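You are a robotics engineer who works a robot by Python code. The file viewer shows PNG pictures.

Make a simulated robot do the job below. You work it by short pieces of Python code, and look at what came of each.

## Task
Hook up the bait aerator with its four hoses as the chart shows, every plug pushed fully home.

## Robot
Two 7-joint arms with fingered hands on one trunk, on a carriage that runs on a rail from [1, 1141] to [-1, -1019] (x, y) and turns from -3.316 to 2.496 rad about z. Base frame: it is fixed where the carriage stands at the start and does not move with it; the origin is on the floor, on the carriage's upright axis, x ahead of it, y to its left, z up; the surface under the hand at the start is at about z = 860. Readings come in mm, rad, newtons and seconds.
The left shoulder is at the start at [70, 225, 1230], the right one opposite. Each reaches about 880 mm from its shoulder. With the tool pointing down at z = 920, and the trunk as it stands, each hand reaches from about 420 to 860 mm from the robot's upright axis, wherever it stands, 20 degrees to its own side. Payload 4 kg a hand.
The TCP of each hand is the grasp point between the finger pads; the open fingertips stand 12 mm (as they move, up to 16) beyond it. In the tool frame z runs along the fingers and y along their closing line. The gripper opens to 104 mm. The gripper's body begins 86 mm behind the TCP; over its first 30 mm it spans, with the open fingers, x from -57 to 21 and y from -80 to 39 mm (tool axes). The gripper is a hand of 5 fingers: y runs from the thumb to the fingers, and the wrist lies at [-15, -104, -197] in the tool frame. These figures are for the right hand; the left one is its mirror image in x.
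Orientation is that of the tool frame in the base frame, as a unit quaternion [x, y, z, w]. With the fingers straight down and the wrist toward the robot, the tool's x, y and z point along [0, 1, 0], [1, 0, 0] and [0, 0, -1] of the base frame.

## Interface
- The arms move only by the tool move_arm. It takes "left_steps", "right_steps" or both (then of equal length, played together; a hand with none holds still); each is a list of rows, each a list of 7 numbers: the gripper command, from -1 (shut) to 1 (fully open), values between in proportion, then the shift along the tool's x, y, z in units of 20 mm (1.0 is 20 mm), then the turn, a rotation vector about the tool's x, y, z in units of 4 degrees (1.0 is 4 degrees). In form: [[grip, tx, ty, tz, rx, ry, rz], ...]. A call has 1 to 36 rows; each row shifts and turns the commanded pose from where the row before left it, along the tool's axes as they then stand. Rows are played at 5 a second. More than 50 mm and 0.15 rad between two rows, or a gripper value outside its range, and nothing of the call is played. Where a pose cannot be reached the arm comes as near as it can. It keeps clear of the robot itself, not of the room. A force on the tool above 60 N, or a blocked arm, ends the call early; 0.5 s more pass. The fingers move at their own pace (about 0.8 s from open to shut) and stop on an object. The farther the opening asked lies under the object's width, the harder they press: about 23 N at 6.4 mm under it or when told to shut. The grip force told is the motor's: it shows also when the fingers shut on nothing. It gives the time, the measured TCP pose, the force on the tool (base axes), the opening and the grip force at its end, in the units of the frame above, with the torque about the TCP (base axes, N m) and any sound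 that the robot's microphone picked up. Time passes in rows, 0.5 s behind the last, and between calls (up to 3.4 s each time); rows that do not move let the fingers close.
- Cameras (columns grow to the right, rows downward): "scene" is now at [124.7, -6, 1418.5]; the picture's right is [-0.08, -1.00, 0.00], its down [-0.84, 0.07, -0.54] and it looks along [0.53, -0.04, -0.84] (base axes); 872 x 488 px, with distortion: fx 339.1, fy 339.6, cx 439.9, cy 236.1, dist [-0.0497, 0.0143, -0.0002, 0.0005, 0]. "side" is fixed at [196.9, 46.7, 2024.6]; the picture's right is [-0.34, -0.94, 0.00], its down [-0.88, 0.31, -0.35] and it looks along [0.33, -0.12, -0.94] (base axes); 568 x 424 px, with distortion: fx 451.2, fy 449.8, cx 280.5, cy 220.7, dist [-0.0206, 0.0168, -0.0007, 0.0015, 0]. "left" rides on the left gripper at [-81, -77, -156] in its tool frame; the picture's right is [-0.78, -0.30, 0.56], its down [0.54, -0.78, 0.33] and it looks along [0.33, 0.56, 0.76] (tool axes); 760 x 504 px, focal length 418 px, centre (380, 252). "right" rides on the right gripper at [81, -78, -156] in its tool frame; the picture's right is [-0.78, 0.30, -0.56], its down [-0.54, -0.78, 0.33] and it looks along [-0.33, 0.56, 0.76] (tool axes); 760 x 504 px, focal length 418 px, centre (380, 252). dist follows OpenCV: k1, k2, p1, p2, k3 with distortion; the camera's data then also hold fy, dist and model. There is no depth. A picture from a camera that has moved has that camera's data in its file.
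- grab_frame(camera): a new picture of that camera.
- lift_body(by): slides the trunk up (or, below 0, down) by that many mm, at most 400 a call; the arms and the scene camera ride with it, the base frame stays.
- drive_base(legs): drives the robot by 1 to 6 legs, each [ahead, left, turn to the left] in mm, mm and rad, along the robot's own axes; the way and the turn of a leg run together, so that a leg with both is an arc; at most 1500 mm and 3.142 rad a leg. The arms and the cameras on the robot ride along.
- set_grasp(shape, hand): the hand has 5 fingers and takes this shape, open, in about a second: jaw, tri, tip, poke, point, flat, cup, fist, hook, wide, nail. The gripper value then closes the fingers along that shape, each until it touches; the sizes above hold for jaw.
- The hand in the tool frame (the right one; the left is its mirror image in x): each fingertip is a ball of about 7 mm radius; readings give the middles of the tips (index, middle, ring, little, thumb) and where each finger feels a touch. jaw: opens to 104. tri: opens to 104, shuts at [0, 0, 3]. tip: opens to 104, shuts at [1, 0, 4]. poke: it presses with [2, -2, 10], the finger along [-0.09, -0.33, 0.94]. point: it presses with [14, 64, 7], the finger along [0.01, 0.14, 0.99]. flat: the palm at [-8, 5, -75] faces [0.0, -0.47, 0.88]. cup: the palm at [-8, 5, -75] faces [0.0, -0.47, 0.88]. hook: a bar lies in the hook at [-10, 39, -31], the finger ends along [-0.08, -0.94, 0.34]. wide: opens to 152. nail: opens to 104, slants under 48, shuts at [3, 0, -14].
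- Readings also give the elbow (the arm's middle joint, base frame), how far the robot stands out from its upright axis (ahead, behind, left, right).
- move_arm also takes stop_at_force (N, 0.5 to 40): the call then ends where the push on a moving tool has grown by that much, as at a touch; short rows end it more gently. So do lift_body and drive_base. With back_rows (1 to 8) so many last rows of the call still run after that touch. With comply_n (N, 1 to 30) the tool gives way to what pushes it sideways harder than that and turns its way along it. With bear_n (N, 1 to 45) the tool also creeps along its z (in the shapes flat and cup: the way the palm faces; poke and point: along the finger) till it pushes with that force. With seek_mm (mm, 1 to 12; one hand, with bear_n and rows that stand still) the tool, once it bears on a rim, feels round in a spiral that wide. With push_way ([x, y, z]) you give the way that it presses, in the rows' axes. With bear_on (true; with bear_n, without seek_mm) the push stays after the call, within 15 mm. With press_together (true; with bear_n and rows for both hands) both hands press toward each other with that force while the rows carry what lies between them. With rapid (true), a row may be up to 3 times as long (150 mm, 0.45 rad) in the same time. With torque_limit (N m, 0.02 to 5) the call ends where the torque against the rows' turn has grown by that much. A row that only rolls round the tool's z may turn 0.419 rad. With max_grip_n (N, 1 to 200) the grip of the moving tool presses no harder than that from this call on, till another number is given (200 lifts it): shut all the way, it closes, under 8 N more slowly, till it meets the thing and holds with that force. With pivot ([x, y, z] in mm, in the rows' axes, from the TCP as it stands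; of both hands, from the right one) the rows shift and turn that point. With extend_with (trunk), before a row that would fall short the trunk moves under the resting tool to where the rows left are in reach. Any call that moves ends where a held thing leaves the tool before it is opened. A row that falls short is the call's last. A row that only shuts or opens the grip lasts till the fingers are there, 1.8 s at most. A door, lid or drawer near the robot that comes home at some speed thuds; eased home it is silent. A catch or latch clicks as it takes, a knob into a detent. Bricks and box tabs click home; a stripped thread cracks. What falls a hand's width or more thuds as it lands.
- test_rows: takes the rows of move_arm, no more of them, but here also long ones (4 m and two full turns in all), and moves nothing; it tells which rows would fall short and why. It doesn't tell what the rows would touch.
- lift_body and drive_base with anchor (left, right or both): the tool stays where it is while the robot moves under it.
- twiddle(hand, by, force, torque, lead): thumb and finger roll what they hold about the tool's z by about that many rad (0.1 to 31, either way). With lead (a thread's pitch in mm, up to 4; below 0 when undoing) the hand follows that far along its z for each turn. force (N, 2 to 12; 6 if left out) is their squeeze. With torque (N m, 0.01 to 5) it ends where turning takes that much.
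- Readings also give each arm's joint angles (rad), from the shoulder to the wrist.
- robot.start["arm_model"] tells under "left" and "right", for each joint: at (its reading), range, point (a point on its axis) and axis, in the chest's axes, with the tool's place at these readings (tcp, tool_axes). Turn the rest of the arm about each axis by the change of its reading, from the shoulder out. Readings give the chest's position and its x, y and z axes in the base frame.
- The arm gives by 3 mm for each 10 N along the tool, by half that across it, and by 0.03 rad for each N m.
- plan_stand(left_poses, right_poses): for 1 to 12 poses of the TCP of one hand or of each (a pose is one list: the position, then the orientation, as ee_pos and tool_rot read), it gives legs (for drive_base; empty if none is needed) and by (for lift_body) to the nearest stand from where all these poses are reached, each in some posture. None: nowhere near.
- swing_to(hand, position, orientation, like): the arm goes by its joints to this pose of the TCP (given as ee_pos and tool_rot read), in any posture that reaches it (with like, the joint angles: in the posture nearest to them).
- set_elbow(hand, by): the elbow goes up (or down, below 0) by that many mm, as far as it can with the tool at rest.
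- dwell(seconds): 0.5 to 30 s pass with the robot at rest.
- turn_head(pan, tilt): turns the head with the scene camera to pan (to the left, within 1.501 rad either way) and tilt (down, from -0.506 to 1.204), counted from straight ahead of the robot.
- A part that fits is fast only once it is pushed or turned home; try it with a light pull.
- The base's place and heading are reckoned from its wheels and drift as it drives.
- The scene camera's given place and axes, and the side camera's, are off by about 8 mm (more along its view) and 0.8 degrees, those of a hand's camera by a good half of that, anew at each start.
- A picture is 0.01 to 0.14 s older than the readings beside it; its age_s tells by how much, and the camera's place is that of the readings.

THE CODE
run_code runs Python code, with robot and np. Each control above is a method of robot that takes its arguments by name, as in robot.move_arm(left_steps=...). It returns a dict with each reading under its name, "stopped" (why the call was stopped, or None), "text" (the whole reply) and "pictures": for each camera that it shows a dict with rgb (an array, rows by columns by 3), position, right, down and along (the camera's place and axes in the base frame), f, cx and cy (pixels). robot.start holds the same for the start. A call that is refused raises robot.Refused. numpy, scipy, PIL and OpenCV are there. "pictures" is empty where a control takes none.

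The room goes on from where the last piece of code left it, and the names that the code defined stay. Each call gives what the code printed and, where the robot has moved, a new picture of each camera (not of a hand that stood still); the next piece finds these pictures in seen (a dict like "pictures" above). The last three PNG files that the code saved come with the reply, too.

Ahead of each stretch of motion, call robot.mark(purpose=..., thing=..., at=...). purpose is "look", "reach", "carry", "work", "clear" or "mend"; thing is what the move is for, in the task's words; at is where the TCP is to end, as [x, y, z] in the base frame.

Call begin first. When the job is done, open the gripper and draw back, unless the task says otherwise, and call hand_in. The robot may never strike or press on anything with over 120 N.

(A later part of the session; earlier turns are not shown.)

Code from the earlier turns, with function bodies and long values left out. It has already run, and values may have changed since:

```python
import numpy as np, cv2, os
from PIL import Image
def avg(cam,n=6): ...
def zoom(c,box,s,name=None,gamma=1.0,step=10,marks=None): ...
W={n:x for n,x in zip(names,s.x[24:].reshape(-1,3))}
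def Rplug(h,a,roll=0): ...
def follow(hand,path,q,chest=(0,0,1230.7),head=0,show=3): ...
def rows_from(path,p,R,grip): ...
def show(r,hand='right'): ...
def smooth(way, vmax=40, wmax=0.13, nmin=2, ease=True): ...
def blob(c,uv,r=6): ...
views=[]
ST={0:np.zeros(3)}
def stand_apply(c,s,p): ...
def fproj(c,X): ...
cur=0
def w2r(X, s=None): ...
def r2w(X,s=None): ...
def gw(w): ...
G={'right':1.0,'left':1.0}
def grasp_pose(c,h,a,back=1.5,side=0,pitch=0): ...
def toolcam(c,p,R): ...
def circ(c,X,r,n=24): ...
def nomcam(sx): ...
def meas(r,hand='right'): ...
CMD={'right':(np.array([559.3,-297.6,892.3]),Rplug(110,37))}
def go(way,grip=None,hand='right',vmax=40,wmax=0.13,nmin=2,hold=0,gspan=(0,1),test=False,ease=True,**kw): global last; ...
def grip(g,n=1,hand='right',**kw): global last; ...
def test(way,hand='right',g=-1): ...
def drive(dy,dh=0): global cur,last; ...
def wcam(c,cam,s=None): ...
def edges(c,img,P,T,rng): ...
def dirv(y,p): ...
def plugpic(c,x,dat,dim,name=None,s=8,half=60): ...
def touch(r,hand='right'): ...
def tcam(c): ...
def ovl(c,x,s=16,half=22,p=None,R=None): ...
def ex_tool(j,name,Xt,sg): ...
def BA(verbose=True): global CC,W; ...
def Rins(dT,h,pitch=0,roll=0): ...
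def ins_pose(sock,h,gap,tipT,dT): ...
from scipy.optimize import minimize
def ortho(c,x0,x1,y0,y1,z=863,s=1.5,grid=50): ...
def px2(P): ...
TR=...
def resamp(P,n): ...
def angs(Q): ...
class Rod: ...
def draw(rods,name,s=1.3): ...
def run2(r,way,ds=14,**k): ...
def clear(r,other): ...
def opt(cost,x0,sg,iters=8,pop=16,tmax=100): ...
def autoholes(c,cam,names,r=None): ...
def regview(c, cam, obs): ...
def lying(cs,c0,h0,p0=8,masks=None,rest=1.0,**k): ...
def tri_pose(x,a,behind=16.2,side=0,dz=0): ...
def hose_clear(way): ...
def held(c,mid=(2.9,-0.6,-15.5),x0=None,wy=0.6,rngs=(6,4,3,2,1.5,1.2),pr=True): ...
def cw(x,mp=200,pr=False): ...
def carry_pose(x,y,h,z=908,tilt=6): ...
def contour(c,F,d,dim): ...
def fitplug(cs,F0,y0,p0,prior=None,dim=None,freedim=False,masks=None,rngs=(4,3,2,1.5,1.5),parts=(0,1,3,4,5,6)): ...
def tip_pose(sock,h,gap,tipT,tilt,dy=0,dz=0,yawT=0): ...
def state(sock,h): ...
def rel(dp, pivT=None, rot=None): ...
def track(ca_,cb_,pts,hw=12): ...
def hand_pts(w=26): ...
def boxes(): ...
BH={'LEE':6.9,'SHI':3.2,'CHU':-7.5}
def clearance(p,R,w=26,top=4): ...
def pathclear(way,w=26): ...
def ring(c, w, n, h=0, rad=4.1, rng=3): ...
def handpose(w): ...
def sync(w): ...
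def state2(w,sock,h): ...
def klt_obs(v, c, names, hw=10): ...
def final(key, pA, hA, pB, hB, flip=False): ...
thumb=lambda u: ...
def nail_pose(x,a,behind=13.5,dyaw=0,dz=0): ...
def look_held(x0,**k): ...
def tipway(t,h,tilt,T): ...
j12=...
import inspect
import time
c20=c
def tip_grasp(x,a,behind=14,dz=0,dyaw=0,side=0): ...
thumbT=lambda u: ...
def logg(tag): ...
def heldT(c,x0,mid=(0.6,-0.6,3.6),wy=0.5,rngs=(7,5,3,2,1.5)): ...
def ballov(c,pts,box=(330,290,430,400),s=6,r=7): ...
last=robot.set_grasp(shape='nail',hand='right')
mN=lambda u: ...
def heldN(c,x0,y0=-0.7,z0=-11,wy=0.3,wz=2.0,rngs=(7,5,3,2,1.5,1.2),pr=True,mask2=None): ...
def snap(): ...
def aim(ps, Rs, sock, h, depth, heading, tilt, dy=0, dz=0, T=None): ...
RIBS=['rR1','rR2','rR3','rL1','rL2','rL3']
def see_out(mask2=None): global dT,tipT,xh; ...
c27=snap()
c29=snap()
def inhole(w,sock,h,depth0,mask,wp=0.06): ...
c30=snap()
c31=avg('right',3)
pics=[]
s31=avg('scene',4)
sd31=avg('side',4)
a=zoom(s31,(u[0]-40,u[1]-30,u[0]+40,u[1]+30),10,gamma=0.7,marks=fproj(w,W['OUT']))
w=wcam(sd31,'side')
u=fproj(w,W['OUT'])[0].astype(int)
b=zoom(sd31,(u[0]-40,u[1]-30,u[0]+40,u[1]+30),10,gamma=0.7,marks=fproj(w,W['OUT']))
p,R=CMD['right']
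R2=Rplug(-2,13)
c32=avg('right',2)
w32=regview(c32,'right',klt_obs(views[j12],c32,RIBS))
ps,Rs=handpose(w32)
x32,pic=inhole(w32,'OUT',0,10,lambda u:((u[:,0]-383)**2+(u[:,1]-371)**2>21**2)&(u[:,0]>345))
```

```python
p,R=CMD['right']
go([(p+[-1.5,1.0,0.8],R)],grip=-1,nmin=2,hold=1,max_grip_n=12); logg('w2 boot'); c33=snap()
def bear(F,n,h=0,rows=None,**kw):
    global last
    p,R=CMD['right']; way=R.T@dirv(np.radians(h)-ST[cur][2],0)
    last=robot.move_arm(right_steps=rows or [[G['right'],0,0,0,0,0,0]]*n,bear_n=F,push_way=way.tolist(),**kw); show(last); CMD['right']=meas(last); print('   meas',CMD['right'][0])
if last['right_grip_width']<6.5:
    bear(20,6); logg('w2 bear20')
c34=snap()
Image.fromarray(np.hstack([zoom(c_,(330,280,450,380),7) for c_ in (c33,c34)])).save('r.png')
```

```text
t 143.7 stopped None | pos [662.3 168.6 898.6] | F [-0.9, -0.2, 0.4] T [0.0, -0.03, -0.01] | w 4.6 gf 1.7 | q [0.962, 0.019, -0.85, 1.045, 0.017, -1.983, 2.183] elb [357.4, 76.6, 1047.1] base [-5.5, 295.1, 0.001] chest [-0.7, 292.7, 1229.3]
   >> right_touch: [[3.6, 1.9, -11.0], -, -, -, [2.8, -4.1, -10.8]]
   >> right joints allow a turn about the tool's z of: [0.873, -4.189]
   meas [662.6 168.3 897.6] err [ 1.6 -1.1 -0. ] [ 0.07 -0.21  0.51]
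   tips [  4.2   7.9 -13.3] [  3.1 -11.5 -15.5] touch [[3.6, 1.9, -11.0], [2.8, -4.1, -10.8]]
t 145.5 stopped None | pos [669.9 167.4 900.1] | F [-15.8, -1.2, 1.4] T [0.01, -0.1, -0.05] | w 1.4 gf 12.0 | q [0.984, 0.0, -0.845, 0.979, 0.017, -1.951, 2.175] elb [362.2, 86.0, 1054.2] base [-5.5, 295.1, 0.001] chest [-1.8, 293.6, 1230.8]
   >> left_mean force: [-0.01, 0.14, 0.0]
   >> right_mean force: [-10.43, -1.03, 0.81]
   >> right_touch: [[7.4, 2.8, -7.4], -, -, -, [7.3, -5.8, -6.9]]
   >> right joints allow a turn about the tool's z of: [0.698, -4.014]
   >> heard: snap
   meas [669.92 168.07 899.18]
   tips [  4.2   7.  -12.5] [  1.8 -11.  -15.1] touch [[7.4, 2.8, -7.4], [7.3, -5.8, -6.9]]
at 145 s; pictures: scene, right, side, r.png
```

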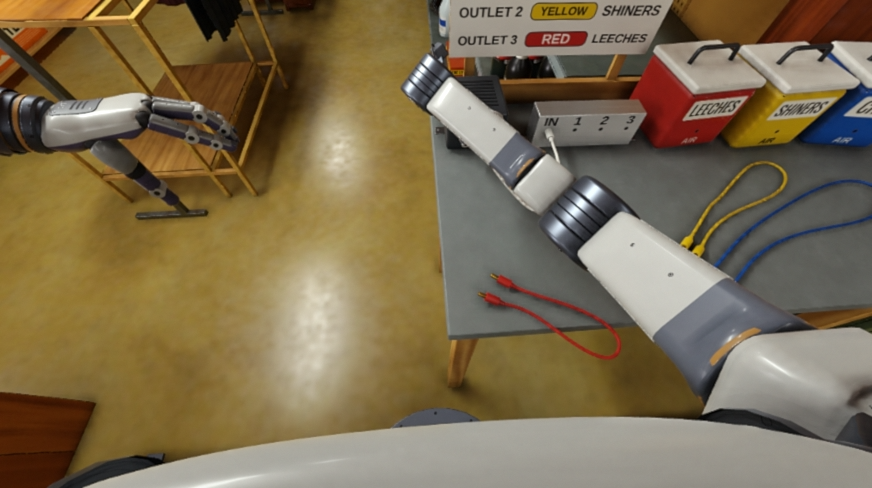

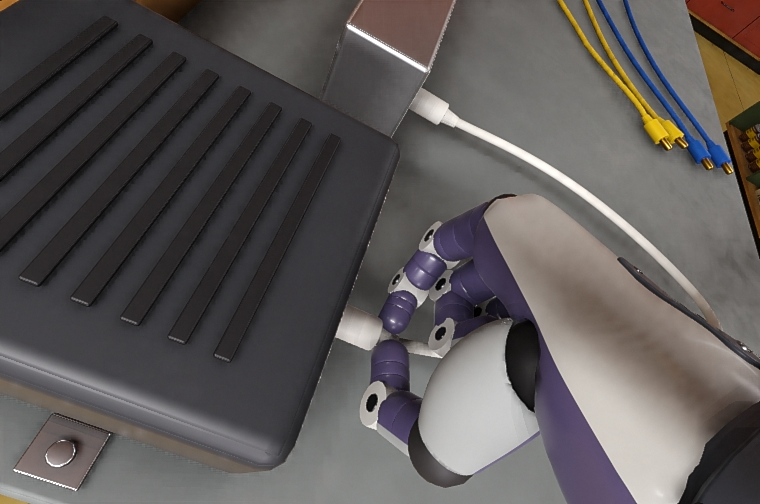

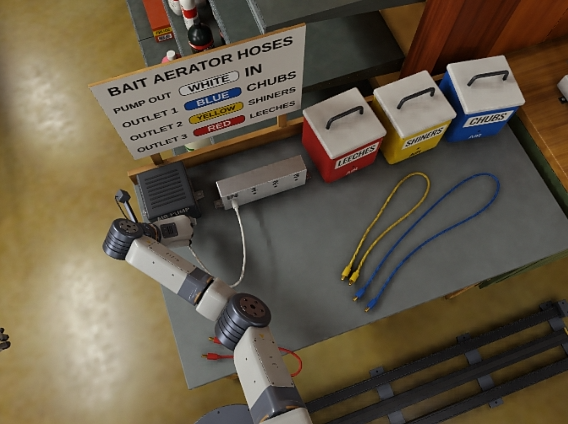

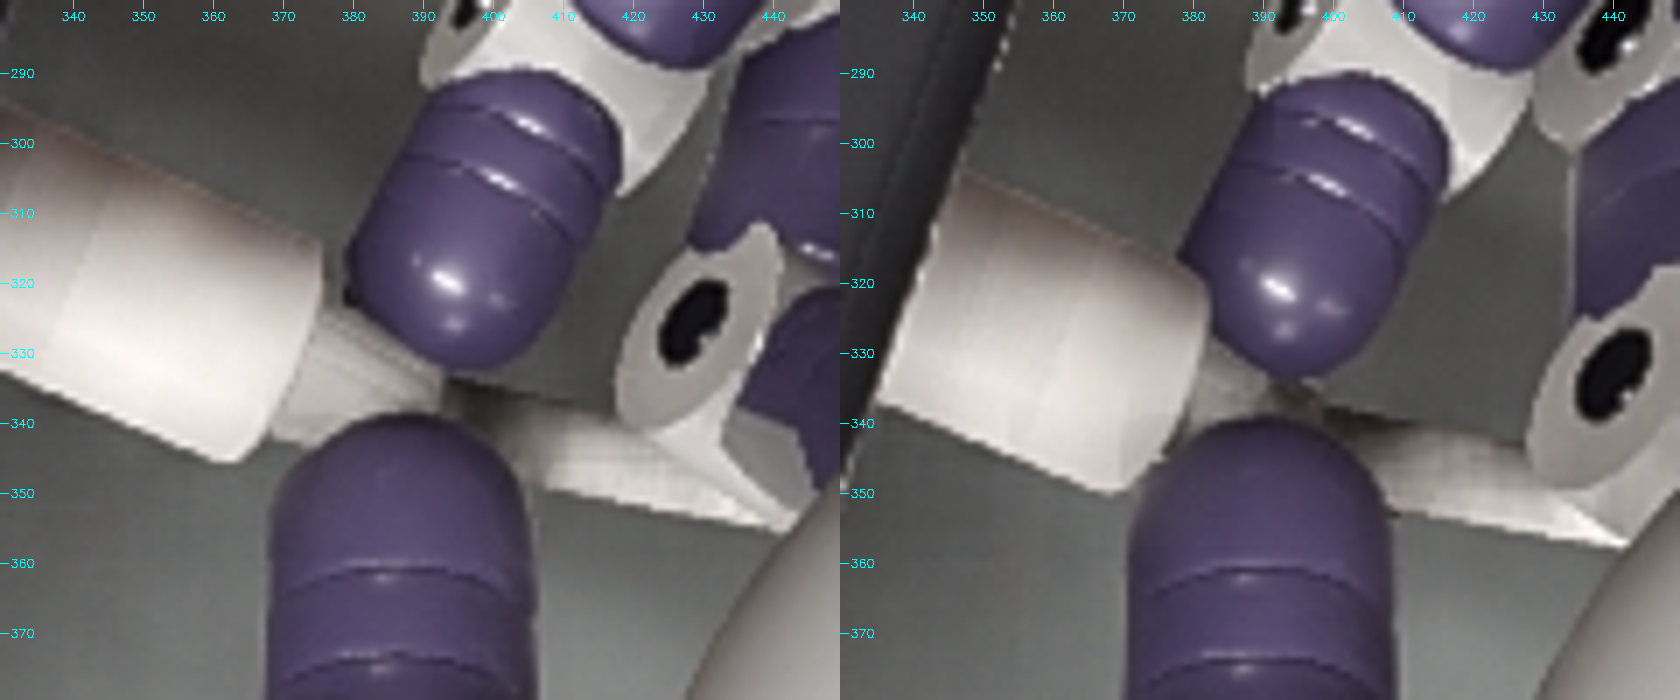

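```python
p,R=CMD['right']
robot.mark(purpose='work',thing='white hose plug',at=[667,168,899])
go([(p+[-5,0,-0.5],R)],vmax=1.5,nmin=3,hold=1); logg('w2 pull')
c35=snap(); w35=regview(c35,'right',klt_obs(views[j12],c35,RIBS)); print(handpose(w35)[0])
x35,pic=inhole(w35,'OUT',0,13.5,lambda u:((u[:,0]-388)**2+(u[:,1]-360)**2>21**2)&((u[:,0]-395)**2+(u[:,1]-318)**2>18**2)&(u[:,0]>348)); Image.fromarray(pic).save('p.png')
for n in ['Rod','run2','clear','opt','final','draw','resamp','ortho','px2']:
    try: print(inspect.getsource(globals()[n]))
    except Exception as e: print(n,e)
print({k:(len(v),v[0],v[-1]) for k,v in TR.items()})
```

```text
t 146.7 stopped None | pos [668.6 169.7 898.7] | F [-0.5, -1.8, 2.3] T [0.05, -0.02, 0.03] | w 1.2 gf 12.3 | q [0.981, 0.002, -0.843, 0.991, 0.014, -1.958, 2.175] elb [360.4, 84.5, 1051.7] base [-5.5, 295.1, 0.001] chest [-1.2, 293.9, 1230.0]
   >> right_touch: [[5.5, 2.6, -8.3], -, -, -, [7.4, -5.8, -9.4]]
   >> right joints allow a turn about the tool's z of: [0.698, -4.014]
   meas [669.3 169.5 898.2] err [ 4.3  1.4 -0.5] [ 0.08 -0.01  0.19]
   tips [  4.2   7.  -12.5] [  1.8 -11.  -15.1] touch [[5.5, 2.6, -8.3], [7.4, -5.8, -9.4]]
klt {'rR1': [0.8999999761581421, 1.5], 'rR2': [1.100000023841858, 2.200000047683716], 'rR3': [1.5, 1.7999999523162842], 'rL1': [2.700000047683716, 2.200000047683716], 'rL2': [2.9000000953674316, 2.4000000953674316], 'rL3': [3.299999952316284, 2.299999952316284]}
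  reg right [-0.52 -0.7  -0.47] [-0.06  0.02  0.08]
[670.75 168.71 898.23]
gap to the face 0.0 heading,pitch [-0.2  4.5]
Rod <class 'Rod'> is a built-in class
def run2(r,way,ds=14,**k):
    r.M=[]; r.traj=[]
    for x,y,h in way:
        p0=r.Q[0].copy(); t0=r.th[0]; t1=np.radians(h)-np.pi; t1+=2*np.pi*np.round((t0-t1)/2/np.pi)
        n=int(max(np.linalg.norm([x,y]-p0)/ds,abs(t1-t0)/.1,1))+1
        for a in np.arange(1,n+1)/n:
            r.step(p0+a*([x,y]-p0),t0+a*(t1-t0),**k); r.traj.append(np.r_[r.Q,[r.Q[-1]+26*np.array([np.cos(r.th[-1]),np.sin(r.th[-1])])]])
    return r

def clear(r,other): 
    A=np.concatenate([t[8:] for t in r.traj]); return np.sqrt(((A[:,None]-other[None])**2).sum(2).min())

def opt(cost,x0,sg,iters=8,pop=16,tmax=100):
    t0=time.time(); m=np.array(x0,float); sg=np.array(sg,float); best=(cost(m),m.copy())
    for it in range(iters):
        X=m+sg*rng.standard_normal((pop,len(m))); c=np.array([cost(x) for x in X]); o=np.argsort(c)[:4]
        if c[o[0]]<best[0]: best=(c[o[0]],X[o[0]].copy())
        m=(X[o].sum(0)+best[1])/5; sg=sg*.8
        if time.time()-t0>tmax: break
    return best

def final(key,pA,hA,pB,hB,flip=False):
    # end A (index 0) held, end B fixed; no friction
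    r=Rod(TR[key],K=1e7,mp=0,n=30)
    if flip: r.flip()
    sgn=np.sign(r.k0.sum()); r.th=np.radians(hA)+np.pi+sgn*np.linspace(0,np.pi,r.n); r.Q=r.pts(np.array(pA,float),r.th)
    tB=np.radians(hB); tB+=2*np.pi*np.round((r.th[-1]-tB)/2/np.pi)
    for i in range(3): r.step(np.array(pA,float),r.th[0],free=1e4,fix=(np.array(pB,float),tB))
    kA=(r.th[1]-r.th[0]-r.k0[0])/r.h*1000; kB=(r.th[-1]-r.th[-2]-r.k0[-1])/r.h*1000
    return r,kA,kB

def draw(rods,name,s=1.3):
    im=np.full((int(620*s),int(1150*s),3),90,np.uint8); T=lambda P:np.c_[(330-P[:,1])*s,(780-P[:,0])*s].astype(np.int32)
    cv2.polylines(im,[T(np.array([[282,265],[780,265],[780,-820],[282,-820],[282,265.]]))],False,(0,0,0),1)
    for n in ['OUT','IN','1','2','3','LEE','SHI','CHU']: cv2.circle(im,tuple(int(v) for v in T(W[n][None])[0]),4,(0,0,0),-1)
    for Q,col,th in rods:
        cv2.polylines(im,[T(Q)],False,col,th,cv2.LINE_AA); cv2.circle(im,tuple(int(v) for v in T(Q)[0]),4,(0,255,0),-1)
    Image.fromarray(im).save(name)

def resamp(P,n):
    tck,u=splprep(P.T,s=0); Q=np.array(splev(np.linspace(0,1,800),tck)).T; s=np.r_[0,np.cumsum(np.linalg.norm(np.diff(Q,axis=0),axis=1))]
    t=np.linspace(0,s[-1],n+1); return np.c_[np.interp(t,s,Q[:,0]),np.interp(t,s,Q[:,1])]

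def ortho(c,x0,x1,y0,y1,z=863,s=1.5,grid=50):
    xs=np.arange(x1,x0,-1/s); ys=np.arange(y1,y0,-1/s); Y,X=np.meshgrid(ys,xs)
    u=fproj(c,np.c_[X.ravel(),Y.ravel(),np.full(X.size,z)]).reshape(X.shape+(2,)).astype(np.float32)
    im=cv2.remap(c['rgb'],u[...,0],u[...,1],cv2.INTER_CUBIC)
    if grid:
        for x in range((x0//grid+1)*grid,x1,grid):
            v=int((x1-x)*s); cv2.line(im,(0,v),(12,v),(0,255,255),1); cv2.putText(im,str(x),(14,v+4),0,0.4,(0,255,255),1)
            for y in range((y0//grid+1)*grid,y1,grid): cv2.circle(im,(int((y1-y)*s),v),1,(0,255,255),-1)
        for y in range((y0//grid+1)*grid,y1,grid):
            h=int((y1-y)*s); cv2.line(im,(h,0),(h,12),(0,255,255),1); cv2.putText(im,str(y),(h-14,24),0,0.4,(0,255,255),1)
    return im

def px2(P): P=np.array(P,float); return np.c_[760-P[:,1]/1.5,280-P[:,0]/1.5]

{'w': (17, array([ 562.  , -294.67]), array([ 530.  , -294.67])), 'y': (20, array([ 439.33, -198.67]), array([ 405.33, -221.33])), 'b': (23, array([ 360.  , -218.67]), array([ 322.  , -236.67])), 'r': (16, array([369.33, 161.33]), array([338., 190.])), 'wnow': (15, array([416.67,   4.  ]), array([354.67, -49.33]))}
at 147 s; pictures: scene, side, p.png
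```

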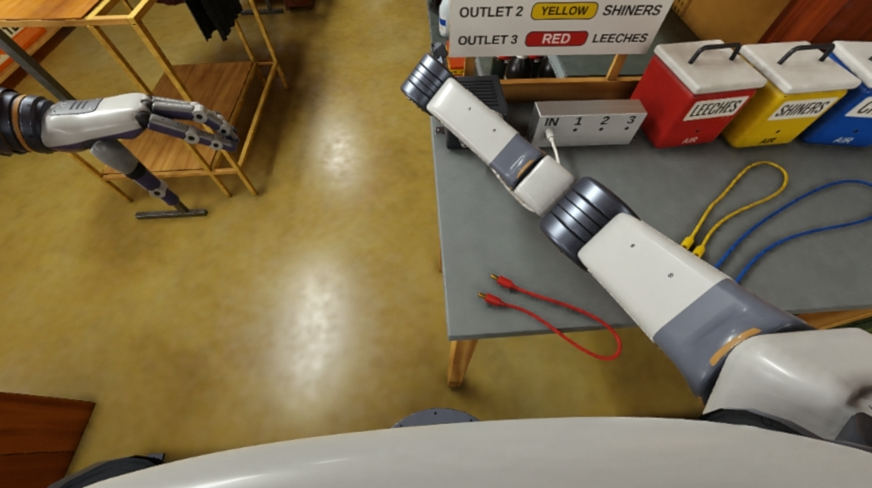

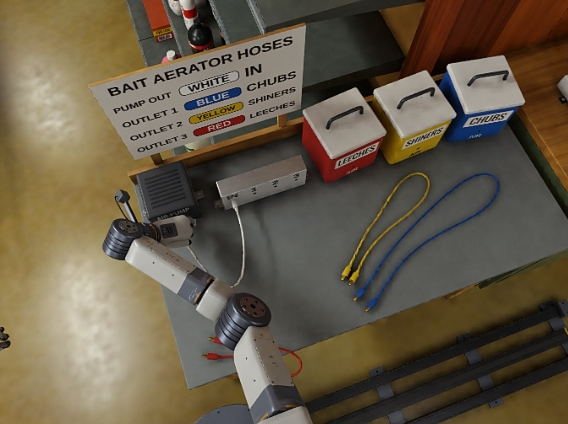

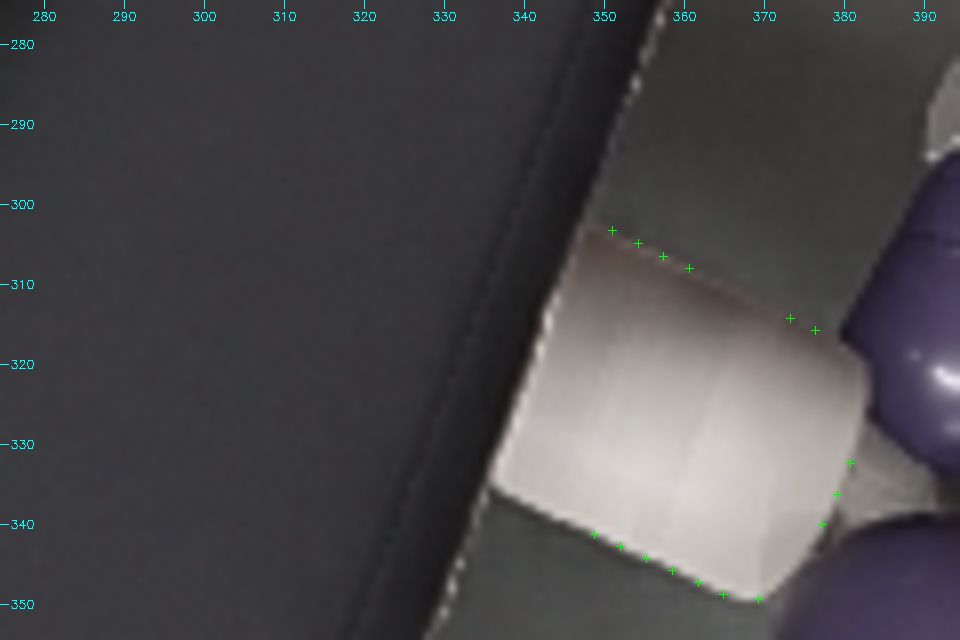

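```python
CMD['right']=meas(last)
sd=avg('side',6); sc=avg('scene',6)
a=ortho(wcam(sd,'side'),200,780,-840,300,s=1.3); b=ortho(wcam(sc,'scene'),200,780,-840,300,s=1.3)
Image.fromarray(np.vstack([a,b])).save('o.png')
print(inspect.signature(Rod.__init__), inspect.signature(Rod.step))
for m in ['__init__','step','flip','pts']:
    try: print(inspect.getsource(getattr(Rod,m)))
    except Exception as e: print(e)
print({k:v.round(0).tolist() for k,v in TR.items() if k in 'ybr'})
```

```text
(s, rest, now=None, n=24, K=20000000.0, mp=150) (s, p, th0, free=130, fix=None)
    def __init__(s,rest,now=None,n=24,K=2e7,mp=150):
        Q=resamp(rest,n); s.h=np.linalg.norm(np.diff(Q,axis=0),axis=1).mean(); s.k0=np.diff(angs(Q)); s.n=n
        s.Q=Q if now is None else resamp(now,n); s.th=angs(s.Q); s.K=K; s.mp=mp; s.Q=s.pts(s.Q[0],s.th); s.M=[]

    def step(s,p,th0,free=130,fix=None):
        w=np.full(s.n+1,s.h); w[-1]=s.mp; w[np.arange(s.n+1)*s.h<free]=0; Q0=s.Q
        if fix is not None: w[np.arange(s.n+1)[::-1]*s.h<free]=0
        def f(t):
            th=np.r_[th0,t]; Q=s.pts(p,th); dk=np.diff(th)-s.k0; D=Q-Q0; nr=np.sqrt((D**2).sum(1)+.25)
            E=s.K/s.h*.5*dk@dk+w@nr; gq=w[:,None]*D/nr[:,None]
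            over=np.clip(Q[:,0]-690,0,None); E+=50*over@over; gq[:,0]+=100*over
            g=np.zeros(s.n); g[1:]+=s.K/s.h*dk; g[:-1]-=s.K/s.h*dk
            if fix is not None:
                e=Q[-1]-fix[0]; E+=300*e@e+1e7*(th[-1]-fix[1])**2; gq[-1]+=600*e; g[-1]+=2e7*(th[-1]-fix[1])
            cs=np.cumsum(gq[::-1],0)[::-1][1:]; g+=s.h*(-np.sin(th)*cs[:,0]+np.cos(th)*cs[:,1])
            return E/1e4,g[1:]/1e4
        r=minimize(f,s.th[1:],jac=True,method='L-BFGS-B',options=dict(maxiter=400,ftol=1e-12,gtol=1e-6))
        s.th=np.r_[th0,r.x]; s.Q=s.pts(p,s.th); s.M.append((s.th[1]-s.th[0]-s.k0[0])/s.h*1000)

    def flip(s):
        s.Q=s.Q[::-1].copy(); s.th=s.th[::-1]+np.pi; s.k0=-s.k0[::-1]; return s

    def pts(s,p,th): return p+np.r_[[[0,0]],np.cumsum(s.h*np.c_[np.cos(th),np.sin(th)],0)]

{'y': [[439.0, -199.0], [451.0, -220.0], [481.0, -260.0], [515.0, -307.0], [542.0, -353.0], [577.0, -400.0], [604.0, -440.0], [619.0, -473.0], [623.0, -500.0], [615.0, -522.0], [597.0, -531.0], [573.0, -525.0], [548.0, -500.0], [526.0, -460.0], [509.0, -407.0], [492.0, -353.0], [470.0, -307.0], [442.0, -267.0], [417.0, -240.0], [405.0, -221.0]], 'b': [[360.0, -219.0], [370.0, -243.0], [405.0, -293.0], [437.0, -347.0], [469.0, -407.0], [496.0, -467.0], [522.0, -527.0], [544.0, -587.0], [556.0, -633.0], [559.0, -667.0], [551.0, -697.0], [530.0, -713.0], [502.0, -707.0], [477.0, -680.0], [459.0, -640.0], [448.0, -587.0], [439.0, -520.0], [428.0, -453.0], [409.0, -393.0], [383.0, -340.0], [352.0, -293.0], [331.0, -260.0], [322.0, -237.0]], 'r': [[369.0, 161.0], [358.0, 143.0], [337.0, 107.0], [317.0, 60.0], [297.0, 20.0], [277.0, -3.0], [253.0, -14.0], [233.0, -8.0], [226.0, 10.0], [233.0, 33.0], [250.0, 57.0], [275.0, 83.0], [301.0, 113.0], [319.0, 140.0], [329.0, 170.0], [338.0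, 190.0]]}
at 147 s; pictures: o.png
```

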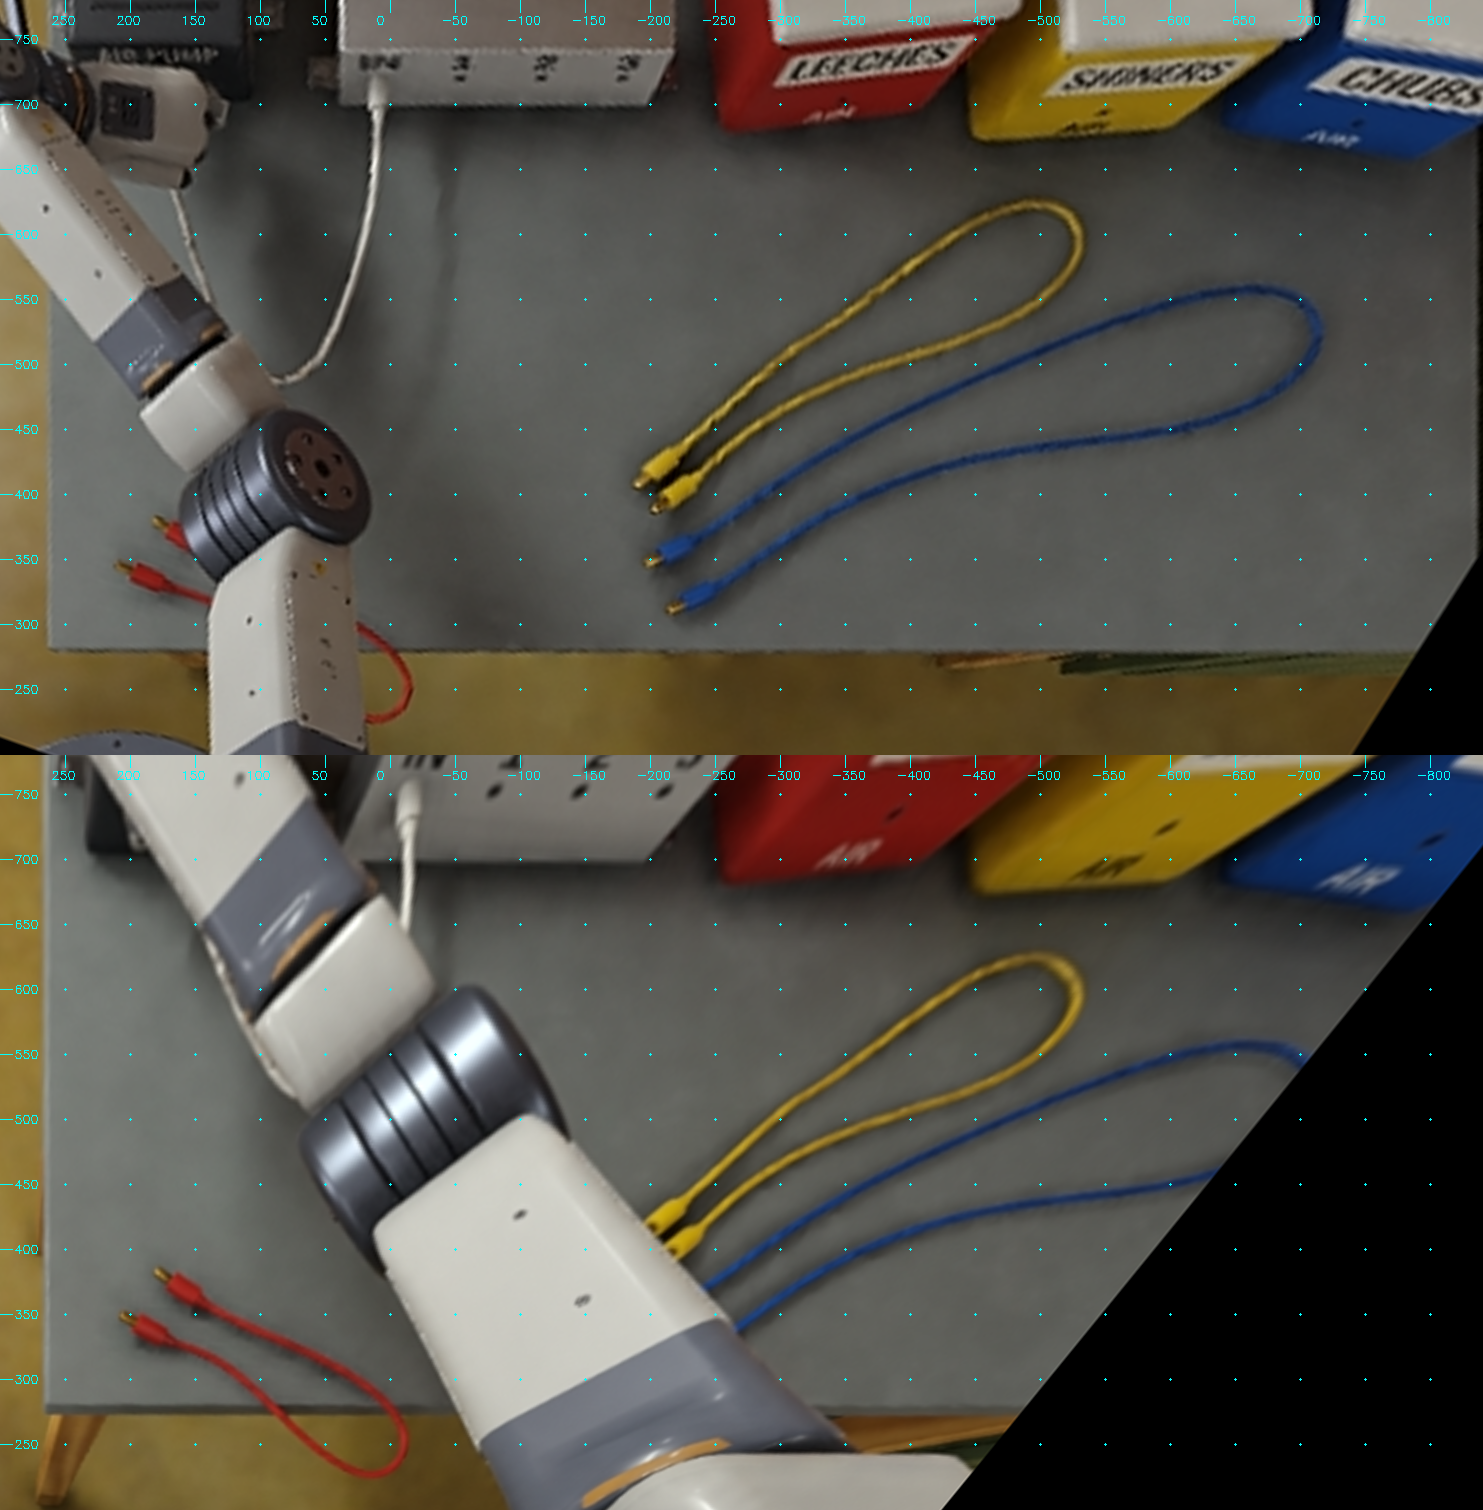

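```python
def home(s,gap=0):
    h=BH.get(s,0); return tuple(W[s][:2]-(12+gap)*dirv(np.radians(h),0)[:2])+(h,)
white=np.array([[688,11],[620,15],[550,30],[500,55],[487,90],[505,125],[560,145],[630,165],[688,170.]])
def mk(key,flip=False,mp=160):
    now=TR[key].copy()
    if key=='y': now[:4]=[[425,-208],[442,-228],[478,-263],[515,-307]]
    r=Rod(TR[key],now,K=1e7,mp=mp,n=28)
    return r.flip() if flip else r
def hd(r): return np.degrees((r.th[-1]+np.pi)%(2*np.pi)-np.pi)
COL={'r':(255,60,60),'y':(255,230,0),'b':(60,120,255)}
def seq(key,flip,way1,way2f,name):
    r=mk(key,flip); out=[(white,(255,255,255),2)]+[(mk(k).Q,COL[k],1) for k in 'ryb']
    run2(r,way1); out+=[(t,(200,200,200),1) for t in r.traj[::6]]+[(r.traj[-1],COL[key],3)]
    print(name,'max bend',np.abs(r.M).max().round(1),'free plug',r.Q[-1].round(0),round(hd(r)))
    if way2f:
        fix=(r.Q[0].copy(),r.th[0]+np.pi); r.flip(); fix=(r.Q[-1].copy(),r.th[-1]); run2(r,way2f,fix=fix); out+=[(t,(120,200,120),1) for t in r.traj[::6]]+[(r.Q,(0,255,0),2)]
        print('   2nd: max bend',np.abs(r.M).max().round(1),'end',round(r.M[-1],1))
    draw(out,name,0.8); return r
seq('r',False,[(400,120,30),(440,0,-20),(540,-170,-35),(620,-300,-10),home('LEE',25),home('LEE')],[home('3',40),home('3')],'a1.png')
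seq('r',True,[(385,165,40),(440,40,-20),(540,-80,-25),home('3',25),home('3')],[home('LEE',40),home('LEE')],'a2.png')
seq('y',False,[(500,-215,85),(590,-330,40),(620,-470,10),home('SHI',25),home('SHI')],[(520,-130,50),home('2',40),home('2')],'a3.png')
seq('y',True,[(480,-150,80),(580,-110,35),home('2',25),home('2')],[(600,-350,20),home('SHI',40),home('SHI')],'a4.png')
seq('b',False,[(450,-230,85),(560,-400,40),(600,-620,0),home('CHU',25),home('CHU')],[(480,-120,50),home('1',40),home('1')],'a5.png')
seq('b',True,[(420,-130,80),(560,-60,35),home('1',25),home('1')],[(560,-450,10),home('CHU',40),home('CHU')],'a6.png')
I=[np.array(Image.open('a%d.png'%i)) for i in range(1,7)]
Image.fromarray(np.vstack([np.hstack(I[i:i+2]) for i in (0,2,4)])).save('all.png')
for i in range(1,7): os.remove('a%d.png'%i)
```

```text
a1.png max bend 4.3 free plug [ 586. -157.] 63
   2nd: max bend 11.6 end 9.0
a2.png max bend 4.0 free plug [644. -78.] 45
   2nd: max bend 12.8 end -9.9
a3.png max bend 4.9 free plug [ 471. -338.] 70
   2nd: max bend 9.8 end 8.6
a4.png max bend 11.6 free plug [401. -72.] 126
   2nd: max bend 29.0 end 25.3
a5.png max bend 5.9 free plug [ 391. -438.] 75
   2nd: max bend 8.1 end 7.0
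a6.png max bend 10.6 free plug [ 332. -123.] 150
   2nd: max bend 15.4 end -7.7
at 147 s; pictures: all.png
```

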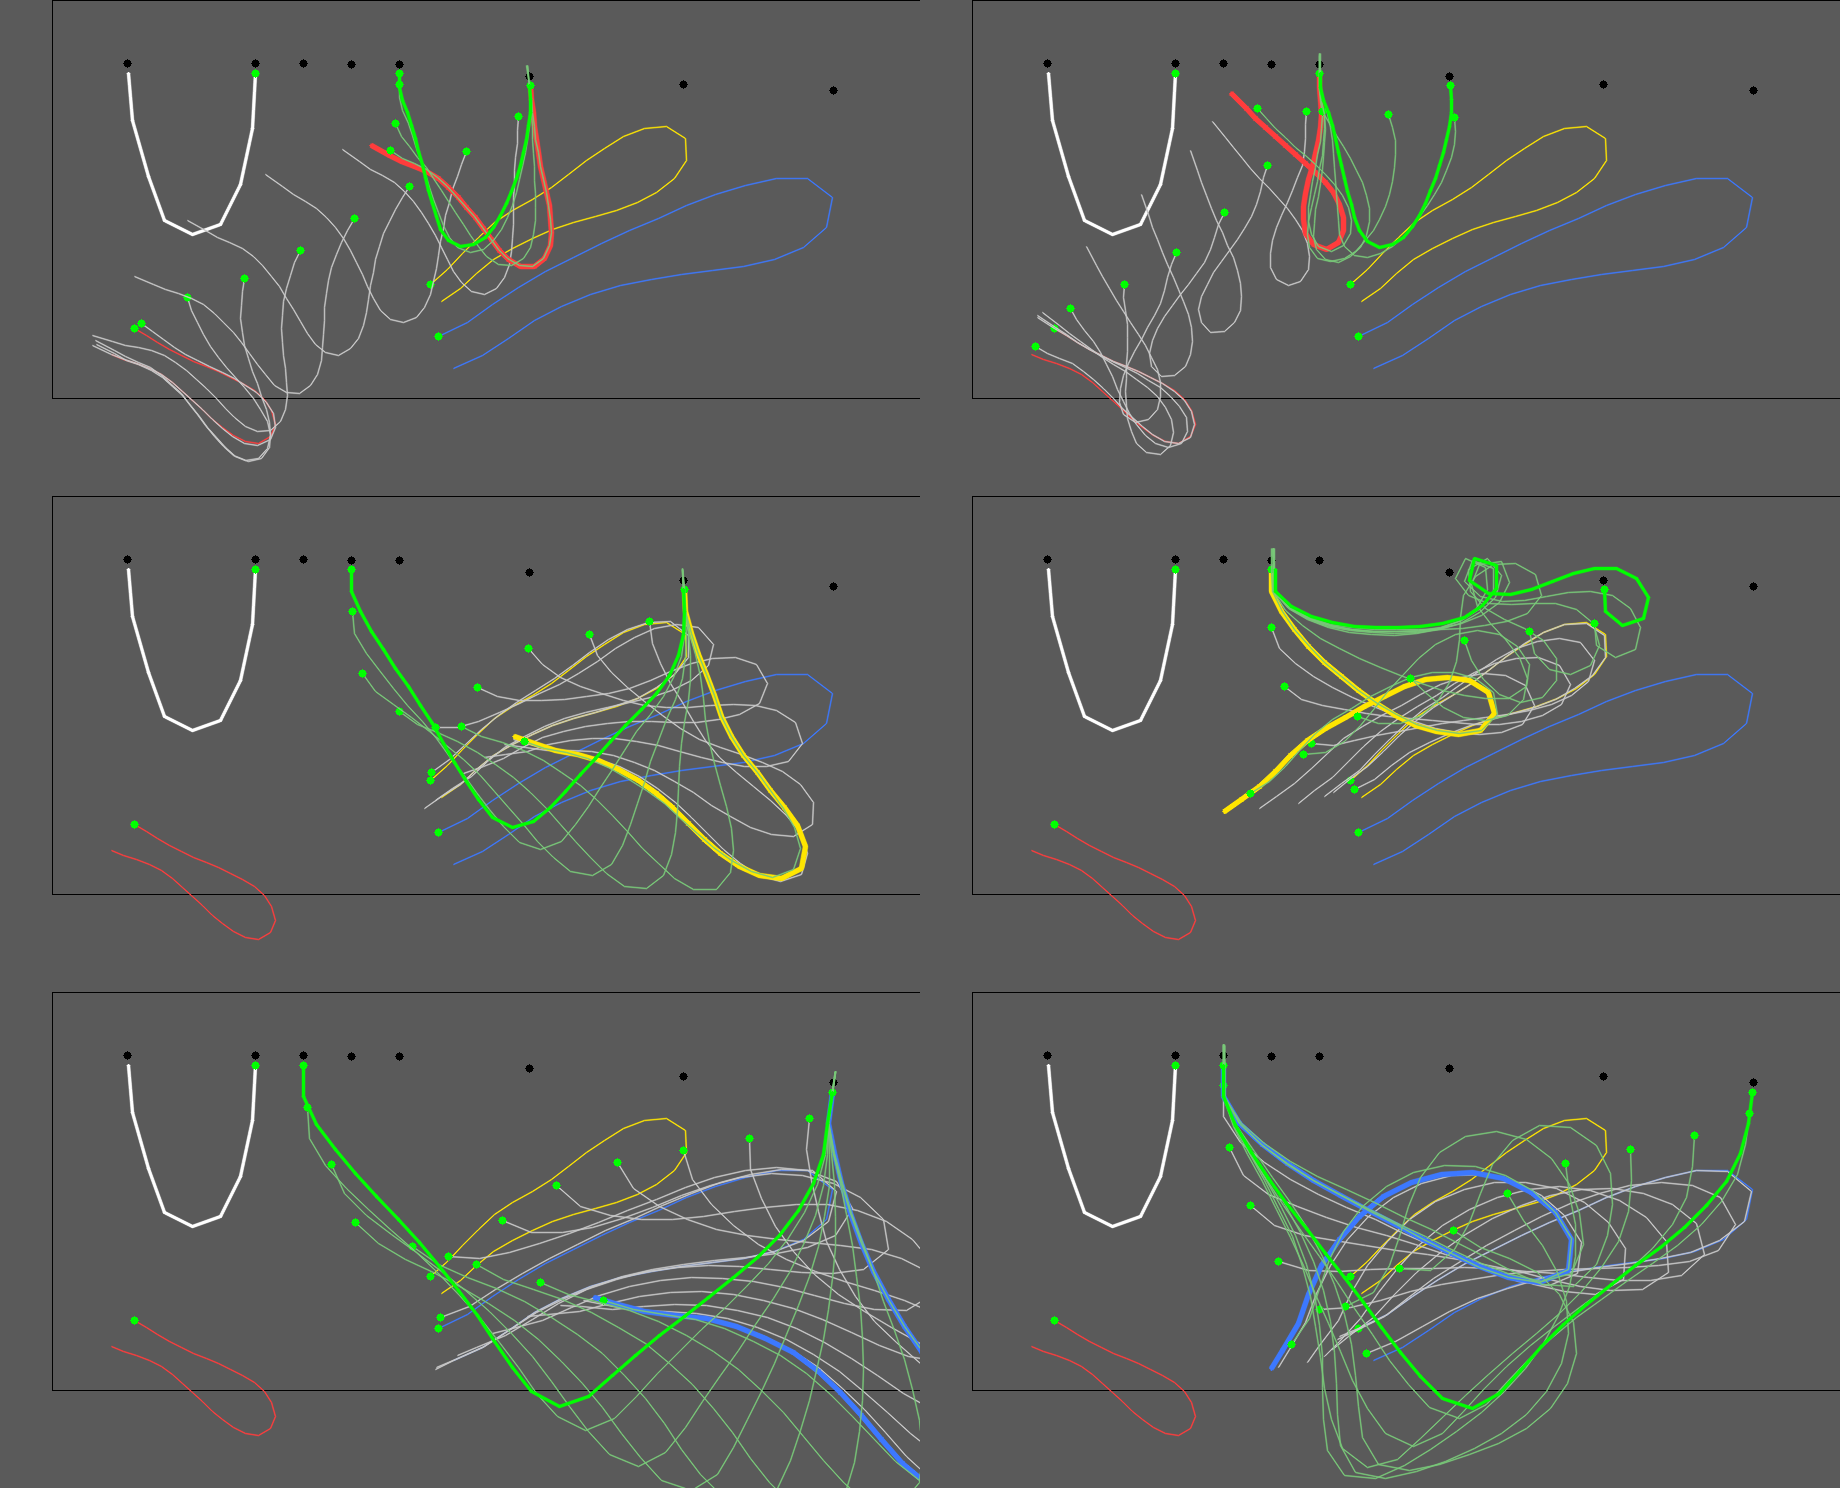

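```python
from scipy.spatial import cKDTree
class Sim:
    def __init__(s,now,K=1e7,mp=160,n=30):
        s.K=K; s.mp=mp; s.R={}
        for k,P_ in now.items():
            r=Rod(TR[k],P_,K=K,mp=mp,n=n); r.p=r.Q[0].copy(); r.fix=[None,None]; r.free=[0,0]
            m=int(r.h*n/5); t=np.linspace(0,n,m+1); i=np.minimum(t.astype(int),n-1); f=t-i
            A=np.zeros((m+1,n+1)); A[np.arange(m+1),i]=1-f; A[np.arange(m+1),i+1]=f
            ex=[]
            for e in (6,12,19,25):
                a=np.zeros(n+1); a[0]=1+e/r.h; a[1]=-e/r.h; ex.append(a)
            r.A=np.vstack([np.array(ex)[::-1],A,np.array(ex)[:,::-1]]); r.s=np.r_[-25,-19,-12,-6,t*r.h,n*r.h+np.array([6,12,19,25])]; r.L=n*r.h
            e=np.minimum(r.s,r.L-r.s); r.rad=np.where((e>-13)&(e<13),9,6.)
            s.R[k]=r
        s.hist=[]; s.over=set()
    def copy(s): return copy.deepcopy(s)
    def end(s,k,e):
        r=s.R[k]; return (r.Q[0],r.th[0]) if e==0 else (r.Q[-1],r.th[-1])
    def plug(s,k,e):
        p,t=s.end(k,e); return np.r_[p,np.degrees((t+(np.pi if e==0 else 0)+np.pi)%(2*np.pi)-np.pi)].round(0)
    def step(s,act):
        ks=list(s.R); P0={k:s.R[k].A@s.R[k].Q for k in ks}; pairs=[]; act=set(act)
        up={k:(s.R[k].s<s.R[k].free[0]-30*(s.R[k].free[0]==0))|(s.R[k].L-s.R[k].s<s.R[k].free[1]-30*(s.R[k].free[1]==0)) for k in ks}
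        for i,a in enumerate(ks):
            for b in ks[i:]:
                D=np.linalg.norm(P0[a][:,None]-P0[b][None],axis=2); rr=s.R[a].rad[:,None]+s.R[b].rad[None]
                far=np.ones_like(D,bool) if a!=b else (s.R[a].s[None]-s.R[a].s[:,None]>90)
                ok=far&(D<rr+14)&~up[a][:,None]&~up[b][None]
                for u,v in zip(*np.where(far&(D<3.6))): ok[max(u-8,0):u+9,max(v-8,0):v+9]=False
                u,v=np.where(ok)
                if len(u): pairs.append((a,b,u,v,np.minimum(rr[u,v],np.maximum(D[u,v]+1.0,4))))
        for _ in range(2):
            for a,b,*_r in pairs:
                if a in act or b in act: act|={a,b}
        act=[k for k in ks if k in act]; pairs=[p for p in pairs if p[0] in act]; n=s.R[ks[0]].n; Wt={}
        for k in act:
            r=s.R[k]; w=np.full(n+1,r.h); w[0]=w[-1]=s.mp; a=np.arange(n+1)*r.h; w[a<r.free[0]]=0; w[a[::-1]<r.free[1]]=0
            w[(r.Q[:,0]<282)|(r.Q[:,1]<-835)]*=0.5; Wt[k]=w
        SC=100.
        def f(x):
            E=0; Q={}; gq={}; gt={}; TH={}
            for j,k in enumerate(act):
                r=s.R[k]; v=x[j*(n+2):(j+1)*(n+2)]; th=v[2:]; TH[k]=th; Q[k]=r.pts(v[:2]*SC,th); dk=np.diff(th)-r.k0; D=Q[k]-r.Q; nr=np.sqrt((D**2).sum(1)+.1)
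                E+=s.K/r.h*.5*dk@dk+Wt[k]@nr; gq[k]=Wt[k][:,None]*D/nr[:,None]; g=np.zeros(n); g[1:]+=s.K/r.h*dk; g[:-1]-=s.K/r.h*dk
                for e,i in ((0,0),(1,-1)):
                    if r.fix[e] is not None:
                        d=Q[k][i]-r.fix[e][0]; dt=th[i]-r.fix[e][1]; E+=150*d@d+3e6*dt*dt; gq[k][i]+=300*d; g[i]+=6e6*dt
                ov=np.clip(Q[k][:,0]-np.where(Q[k][:,1]>-240,692,668),0,None); ov[0]*=r.fix[0] is None; ov[-1]*=r.fix[1] is None; E+=50*ov@ov; gq[k][:,0]+=100*ov
                gt[k]=g
            for a,b,u,v,rr in pairs:
                Aa=s.R[a].A[u]; Ab=s.R[b].A[v]; d=Aa@Q[a]-Ab@Q[b]; nr=np.sqrt((d**2).sum(1))+1e-9; pen=np.clip(rr-nr,0,None)
                E+=60*pen@pen; F=-120*(pen/nr)[:,None]*d; gq[a]+=Aa.T@F; gq[b]-=Ab.T@F
            G_=[]
            for k in act:
                r=s.R[k]; cs=np.cumsum(gq[k][::-1],0)[::-1]; G_.append(np.r_[cs[0]*SC,gt[k]+r.h*(-np.sin(TH[k])*cs[1:,0]+np.cos(TH[k])*cs[1:,1])])
            return E/1e4,np.concatenate(G_)/1e4
        x=minimize(f,np.concatenate([np.r_[s.R[k].Q[0]/SC,s.R[k].th] for k in act]),jac=True,method='L-BFGS-B',options=dict(maxiter=300,maxcor=30,ftol=1e-9,gtol=1e-4)).x
        for j,k in enumerate(act):
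            r=s.R[k]; v=x[j*(n+2):(j+1)*(n+2)]; r.th=v[2:].copy(); r.Q=r.pts(v[:2]*SC,r.th)
    def carry(s,k,e,way,ds=5,free=140):
        r=s.R[k]; p0,t0=s.end(k,e); p0=p0.copy(); s.hist=[]; M=[]
        for wpt in way:
            x,y,h=wpt[:3]; r.free[e]=wpt[3] if len(wpt)>3 else free
            t1=np.radians(h)-(np.pi if e==0 else 0); t1+=2*np.pi*np.round((t0-t1)/2/np.pi); p1=np.array([x,y],float)
            m=int(max(np.linalg.norm(p1-p0)/ds,abs(t1-t0)/.03,1))+1
            for a in np.arange(1,m+1)/m:
                r.fix[e]=(p0+a*(p1-p0),t0+a*(t1-t0)); s.step([k]); s.hist.append({q:s.R[q].A@s.R[q].Q for q in s.R}); dk=np.diff(r.th)-r.k0; M.append(dk[0 if e==0 else -1]/r.h*1000)
            p0,t0=p1,t1
        print(k,e,'max bend %.1f end %.1f'%(np.abs(M).max(),M[-1]),{q+str(j+1):s.plug(q,j).tolist() for q in s.R for j in (0,1) if s.R[q].fix[j] is None})
        return s
    def pic(s,sc=0.62):
        im=np.full((int(760*sc),int(1400*sc),3),60,np.uint8); T=lambda P_:np.c_[(300-P_[:,1])*sc,(780-P_[:,0])*sc].astype(np.int32)
        cv2.fillPoly(im,[T(np.array([[282,265],[780,265],[780,-835],[282,-835.]]))],(100,100,100))
        for n in ['OUT','IN','1','2','3','LEE','SHI','CHU']: cv2.circle(im,tuple(int(v) for v in T(W[n][None])[0]),3,(0,0,0),-1)
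        cv2.polylines(im,[T(white)],False,(255,255,255),2,cv2.LINE_AA)
        for H in s.hist[::max(len(s.hist)//6,1)]:
            for k,P_ in H.items(): cv2.polylines(im,[T(P_)],False,tuple(int(.5*v+50) for v in COL[k]),1,cv2.LINE_AA)
        for k,r in s.R.items():
            P_=r.A@r.Q; cv2.polylines(im,[T(P_)],False,COL[k],2,cv2.LINE_AA)
            for sl in (slice(2,7),slice(-7,-2)): cv2.polylines(im,[T(P_[sl])],False,COL[k],int(15*sc))
        return im
ynow=TR['y'].copy(); ynow[:4]=[[425,-208],[442,-228],[478,-263],[515,-307]]; ynow[-1]=[403,-220]
S_0=Sim({'r':TR['r'],'y':ynow,'b':TR['b']})
t0=time.time()
A1=S_0.copy().carry('y',0,[(500,-215,85),(590,-330,40),(620,-470,10),home('SHI',25),home('SHI')]); print(time.time()-t0)
A2=S_0.copy().carry('y',0,[(430,-100,100),(540,-60,50),(620,-220,5),(630,-450,-10),home('SHI',25),home('SHI')]); print(time.time()-t0)
Image.fromarray(np.hstack([A1.pic(),A2.pic()])).save('all.png')
```

```text
y 0 max bend 10.3 end 9.2 {'r1': [369.0, 161.0, 58.0], 'r2': [338.0, 190.0, 65.0], 'y2': [502.0, -471.0, 99.0], 'b1': [362.0, -218.0, 113.0], 'b2': [319.0, -234.0, 116.0]}
4.392268896102905
y 0 max bend 7.7 end 6.0 {'r1': [369.0, 161.0, 58.0], 'r2': [338.0, 190.0, 65.0], 'y2': [452.0, -413.0, 89.0], 'b1': [363.0, -218.0, 97.0], 'b2': [330.0, -232.0, 107.0]}
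10.77432131767273
at 147 s; pictures: all.png
```

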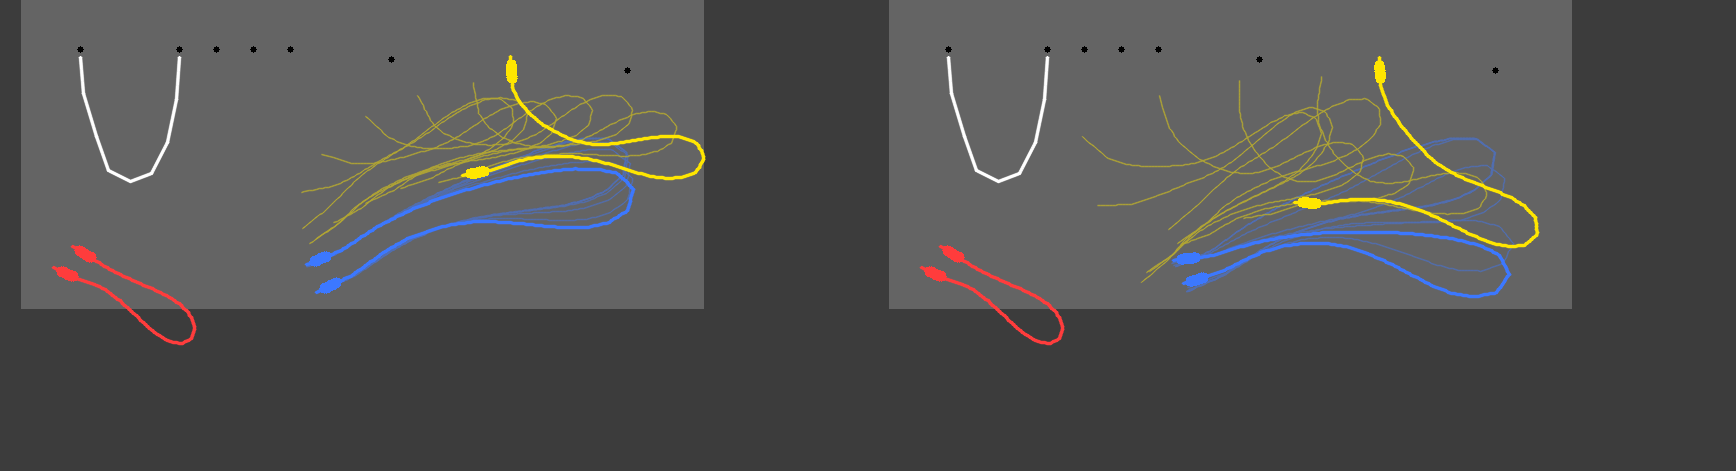

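```python
t0=time.time()
B1=A1.copy().carry('r',0,[(430,110,25),(480,-10,-15,200),(600,-150,-25),(635,-300,-5),home('LEE',25),home('LEE')])
B2=B1.copy().carry('r',1,[home('3',40),home('3')])
B3=B2.copy().carry('y',1,[(490,-300,85),(540,-160,45),home('2',40),home('2')])
B4=B3.copy().carry('b',0,[(420,-260,80),(500,-450,40),(590,-640,0),home('CHU',25),home('CHU')])
p=B4.plug('b',1)
B5=B4.copy().carry('b',1,[(400,-250,75),(520,-90,45),home('1',40),home('1')])
C2=A1.copy().carry('b',0,[(420,-260,80),(500,-450,40),(590,-640,0),home('CHU',25),home('CHU')])
print(time.time()-t0)
Image.fromarray(np.vstack([np.hstack([a.pic(),b.pic()]) for a,b in [(B1,B2),(B3,B4),(B5,C2)]])).save('all.png')
```

```text
r 0 max bend 4.5 end -2.5 {'r2': [602.0, -163.0, 56.0], 'y2': [503.0, -472.0, 99.0], 'b1': [363.0, -218.0, 112.0], 'b2': [320.0, -232.0, 116.0]}
r 1 max bend 10.9 end -8.5 {'y2': [505.0, -472.0, 98.0], 'b1': [364.0, -217.0, 111.0], 'b2': [320.0, -230.0, 115.0]}
y 1 max bend 9.4 end -7.7 {'b1': [384.0, -203.0, 60.0], 'b2': [356.0, -205.0, 66.0]}
b 0 max bend 2.5 end -1.0 {'b2': [354.0, -227.0, 63.0]}
b 1 max bend 7.7 end -6.7 {}
b 0 max bend 6.4 end 2.2 {'r1': [369.0, 161.0, 58.0], 'r2': [338.0, 190.0, 65.0], 'y2': [509.0, -470.0, 91.0], 'b2': [379.0, -414.0, 70.0]}
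14.75071930885315
at 147 s; pictures: all.png
```

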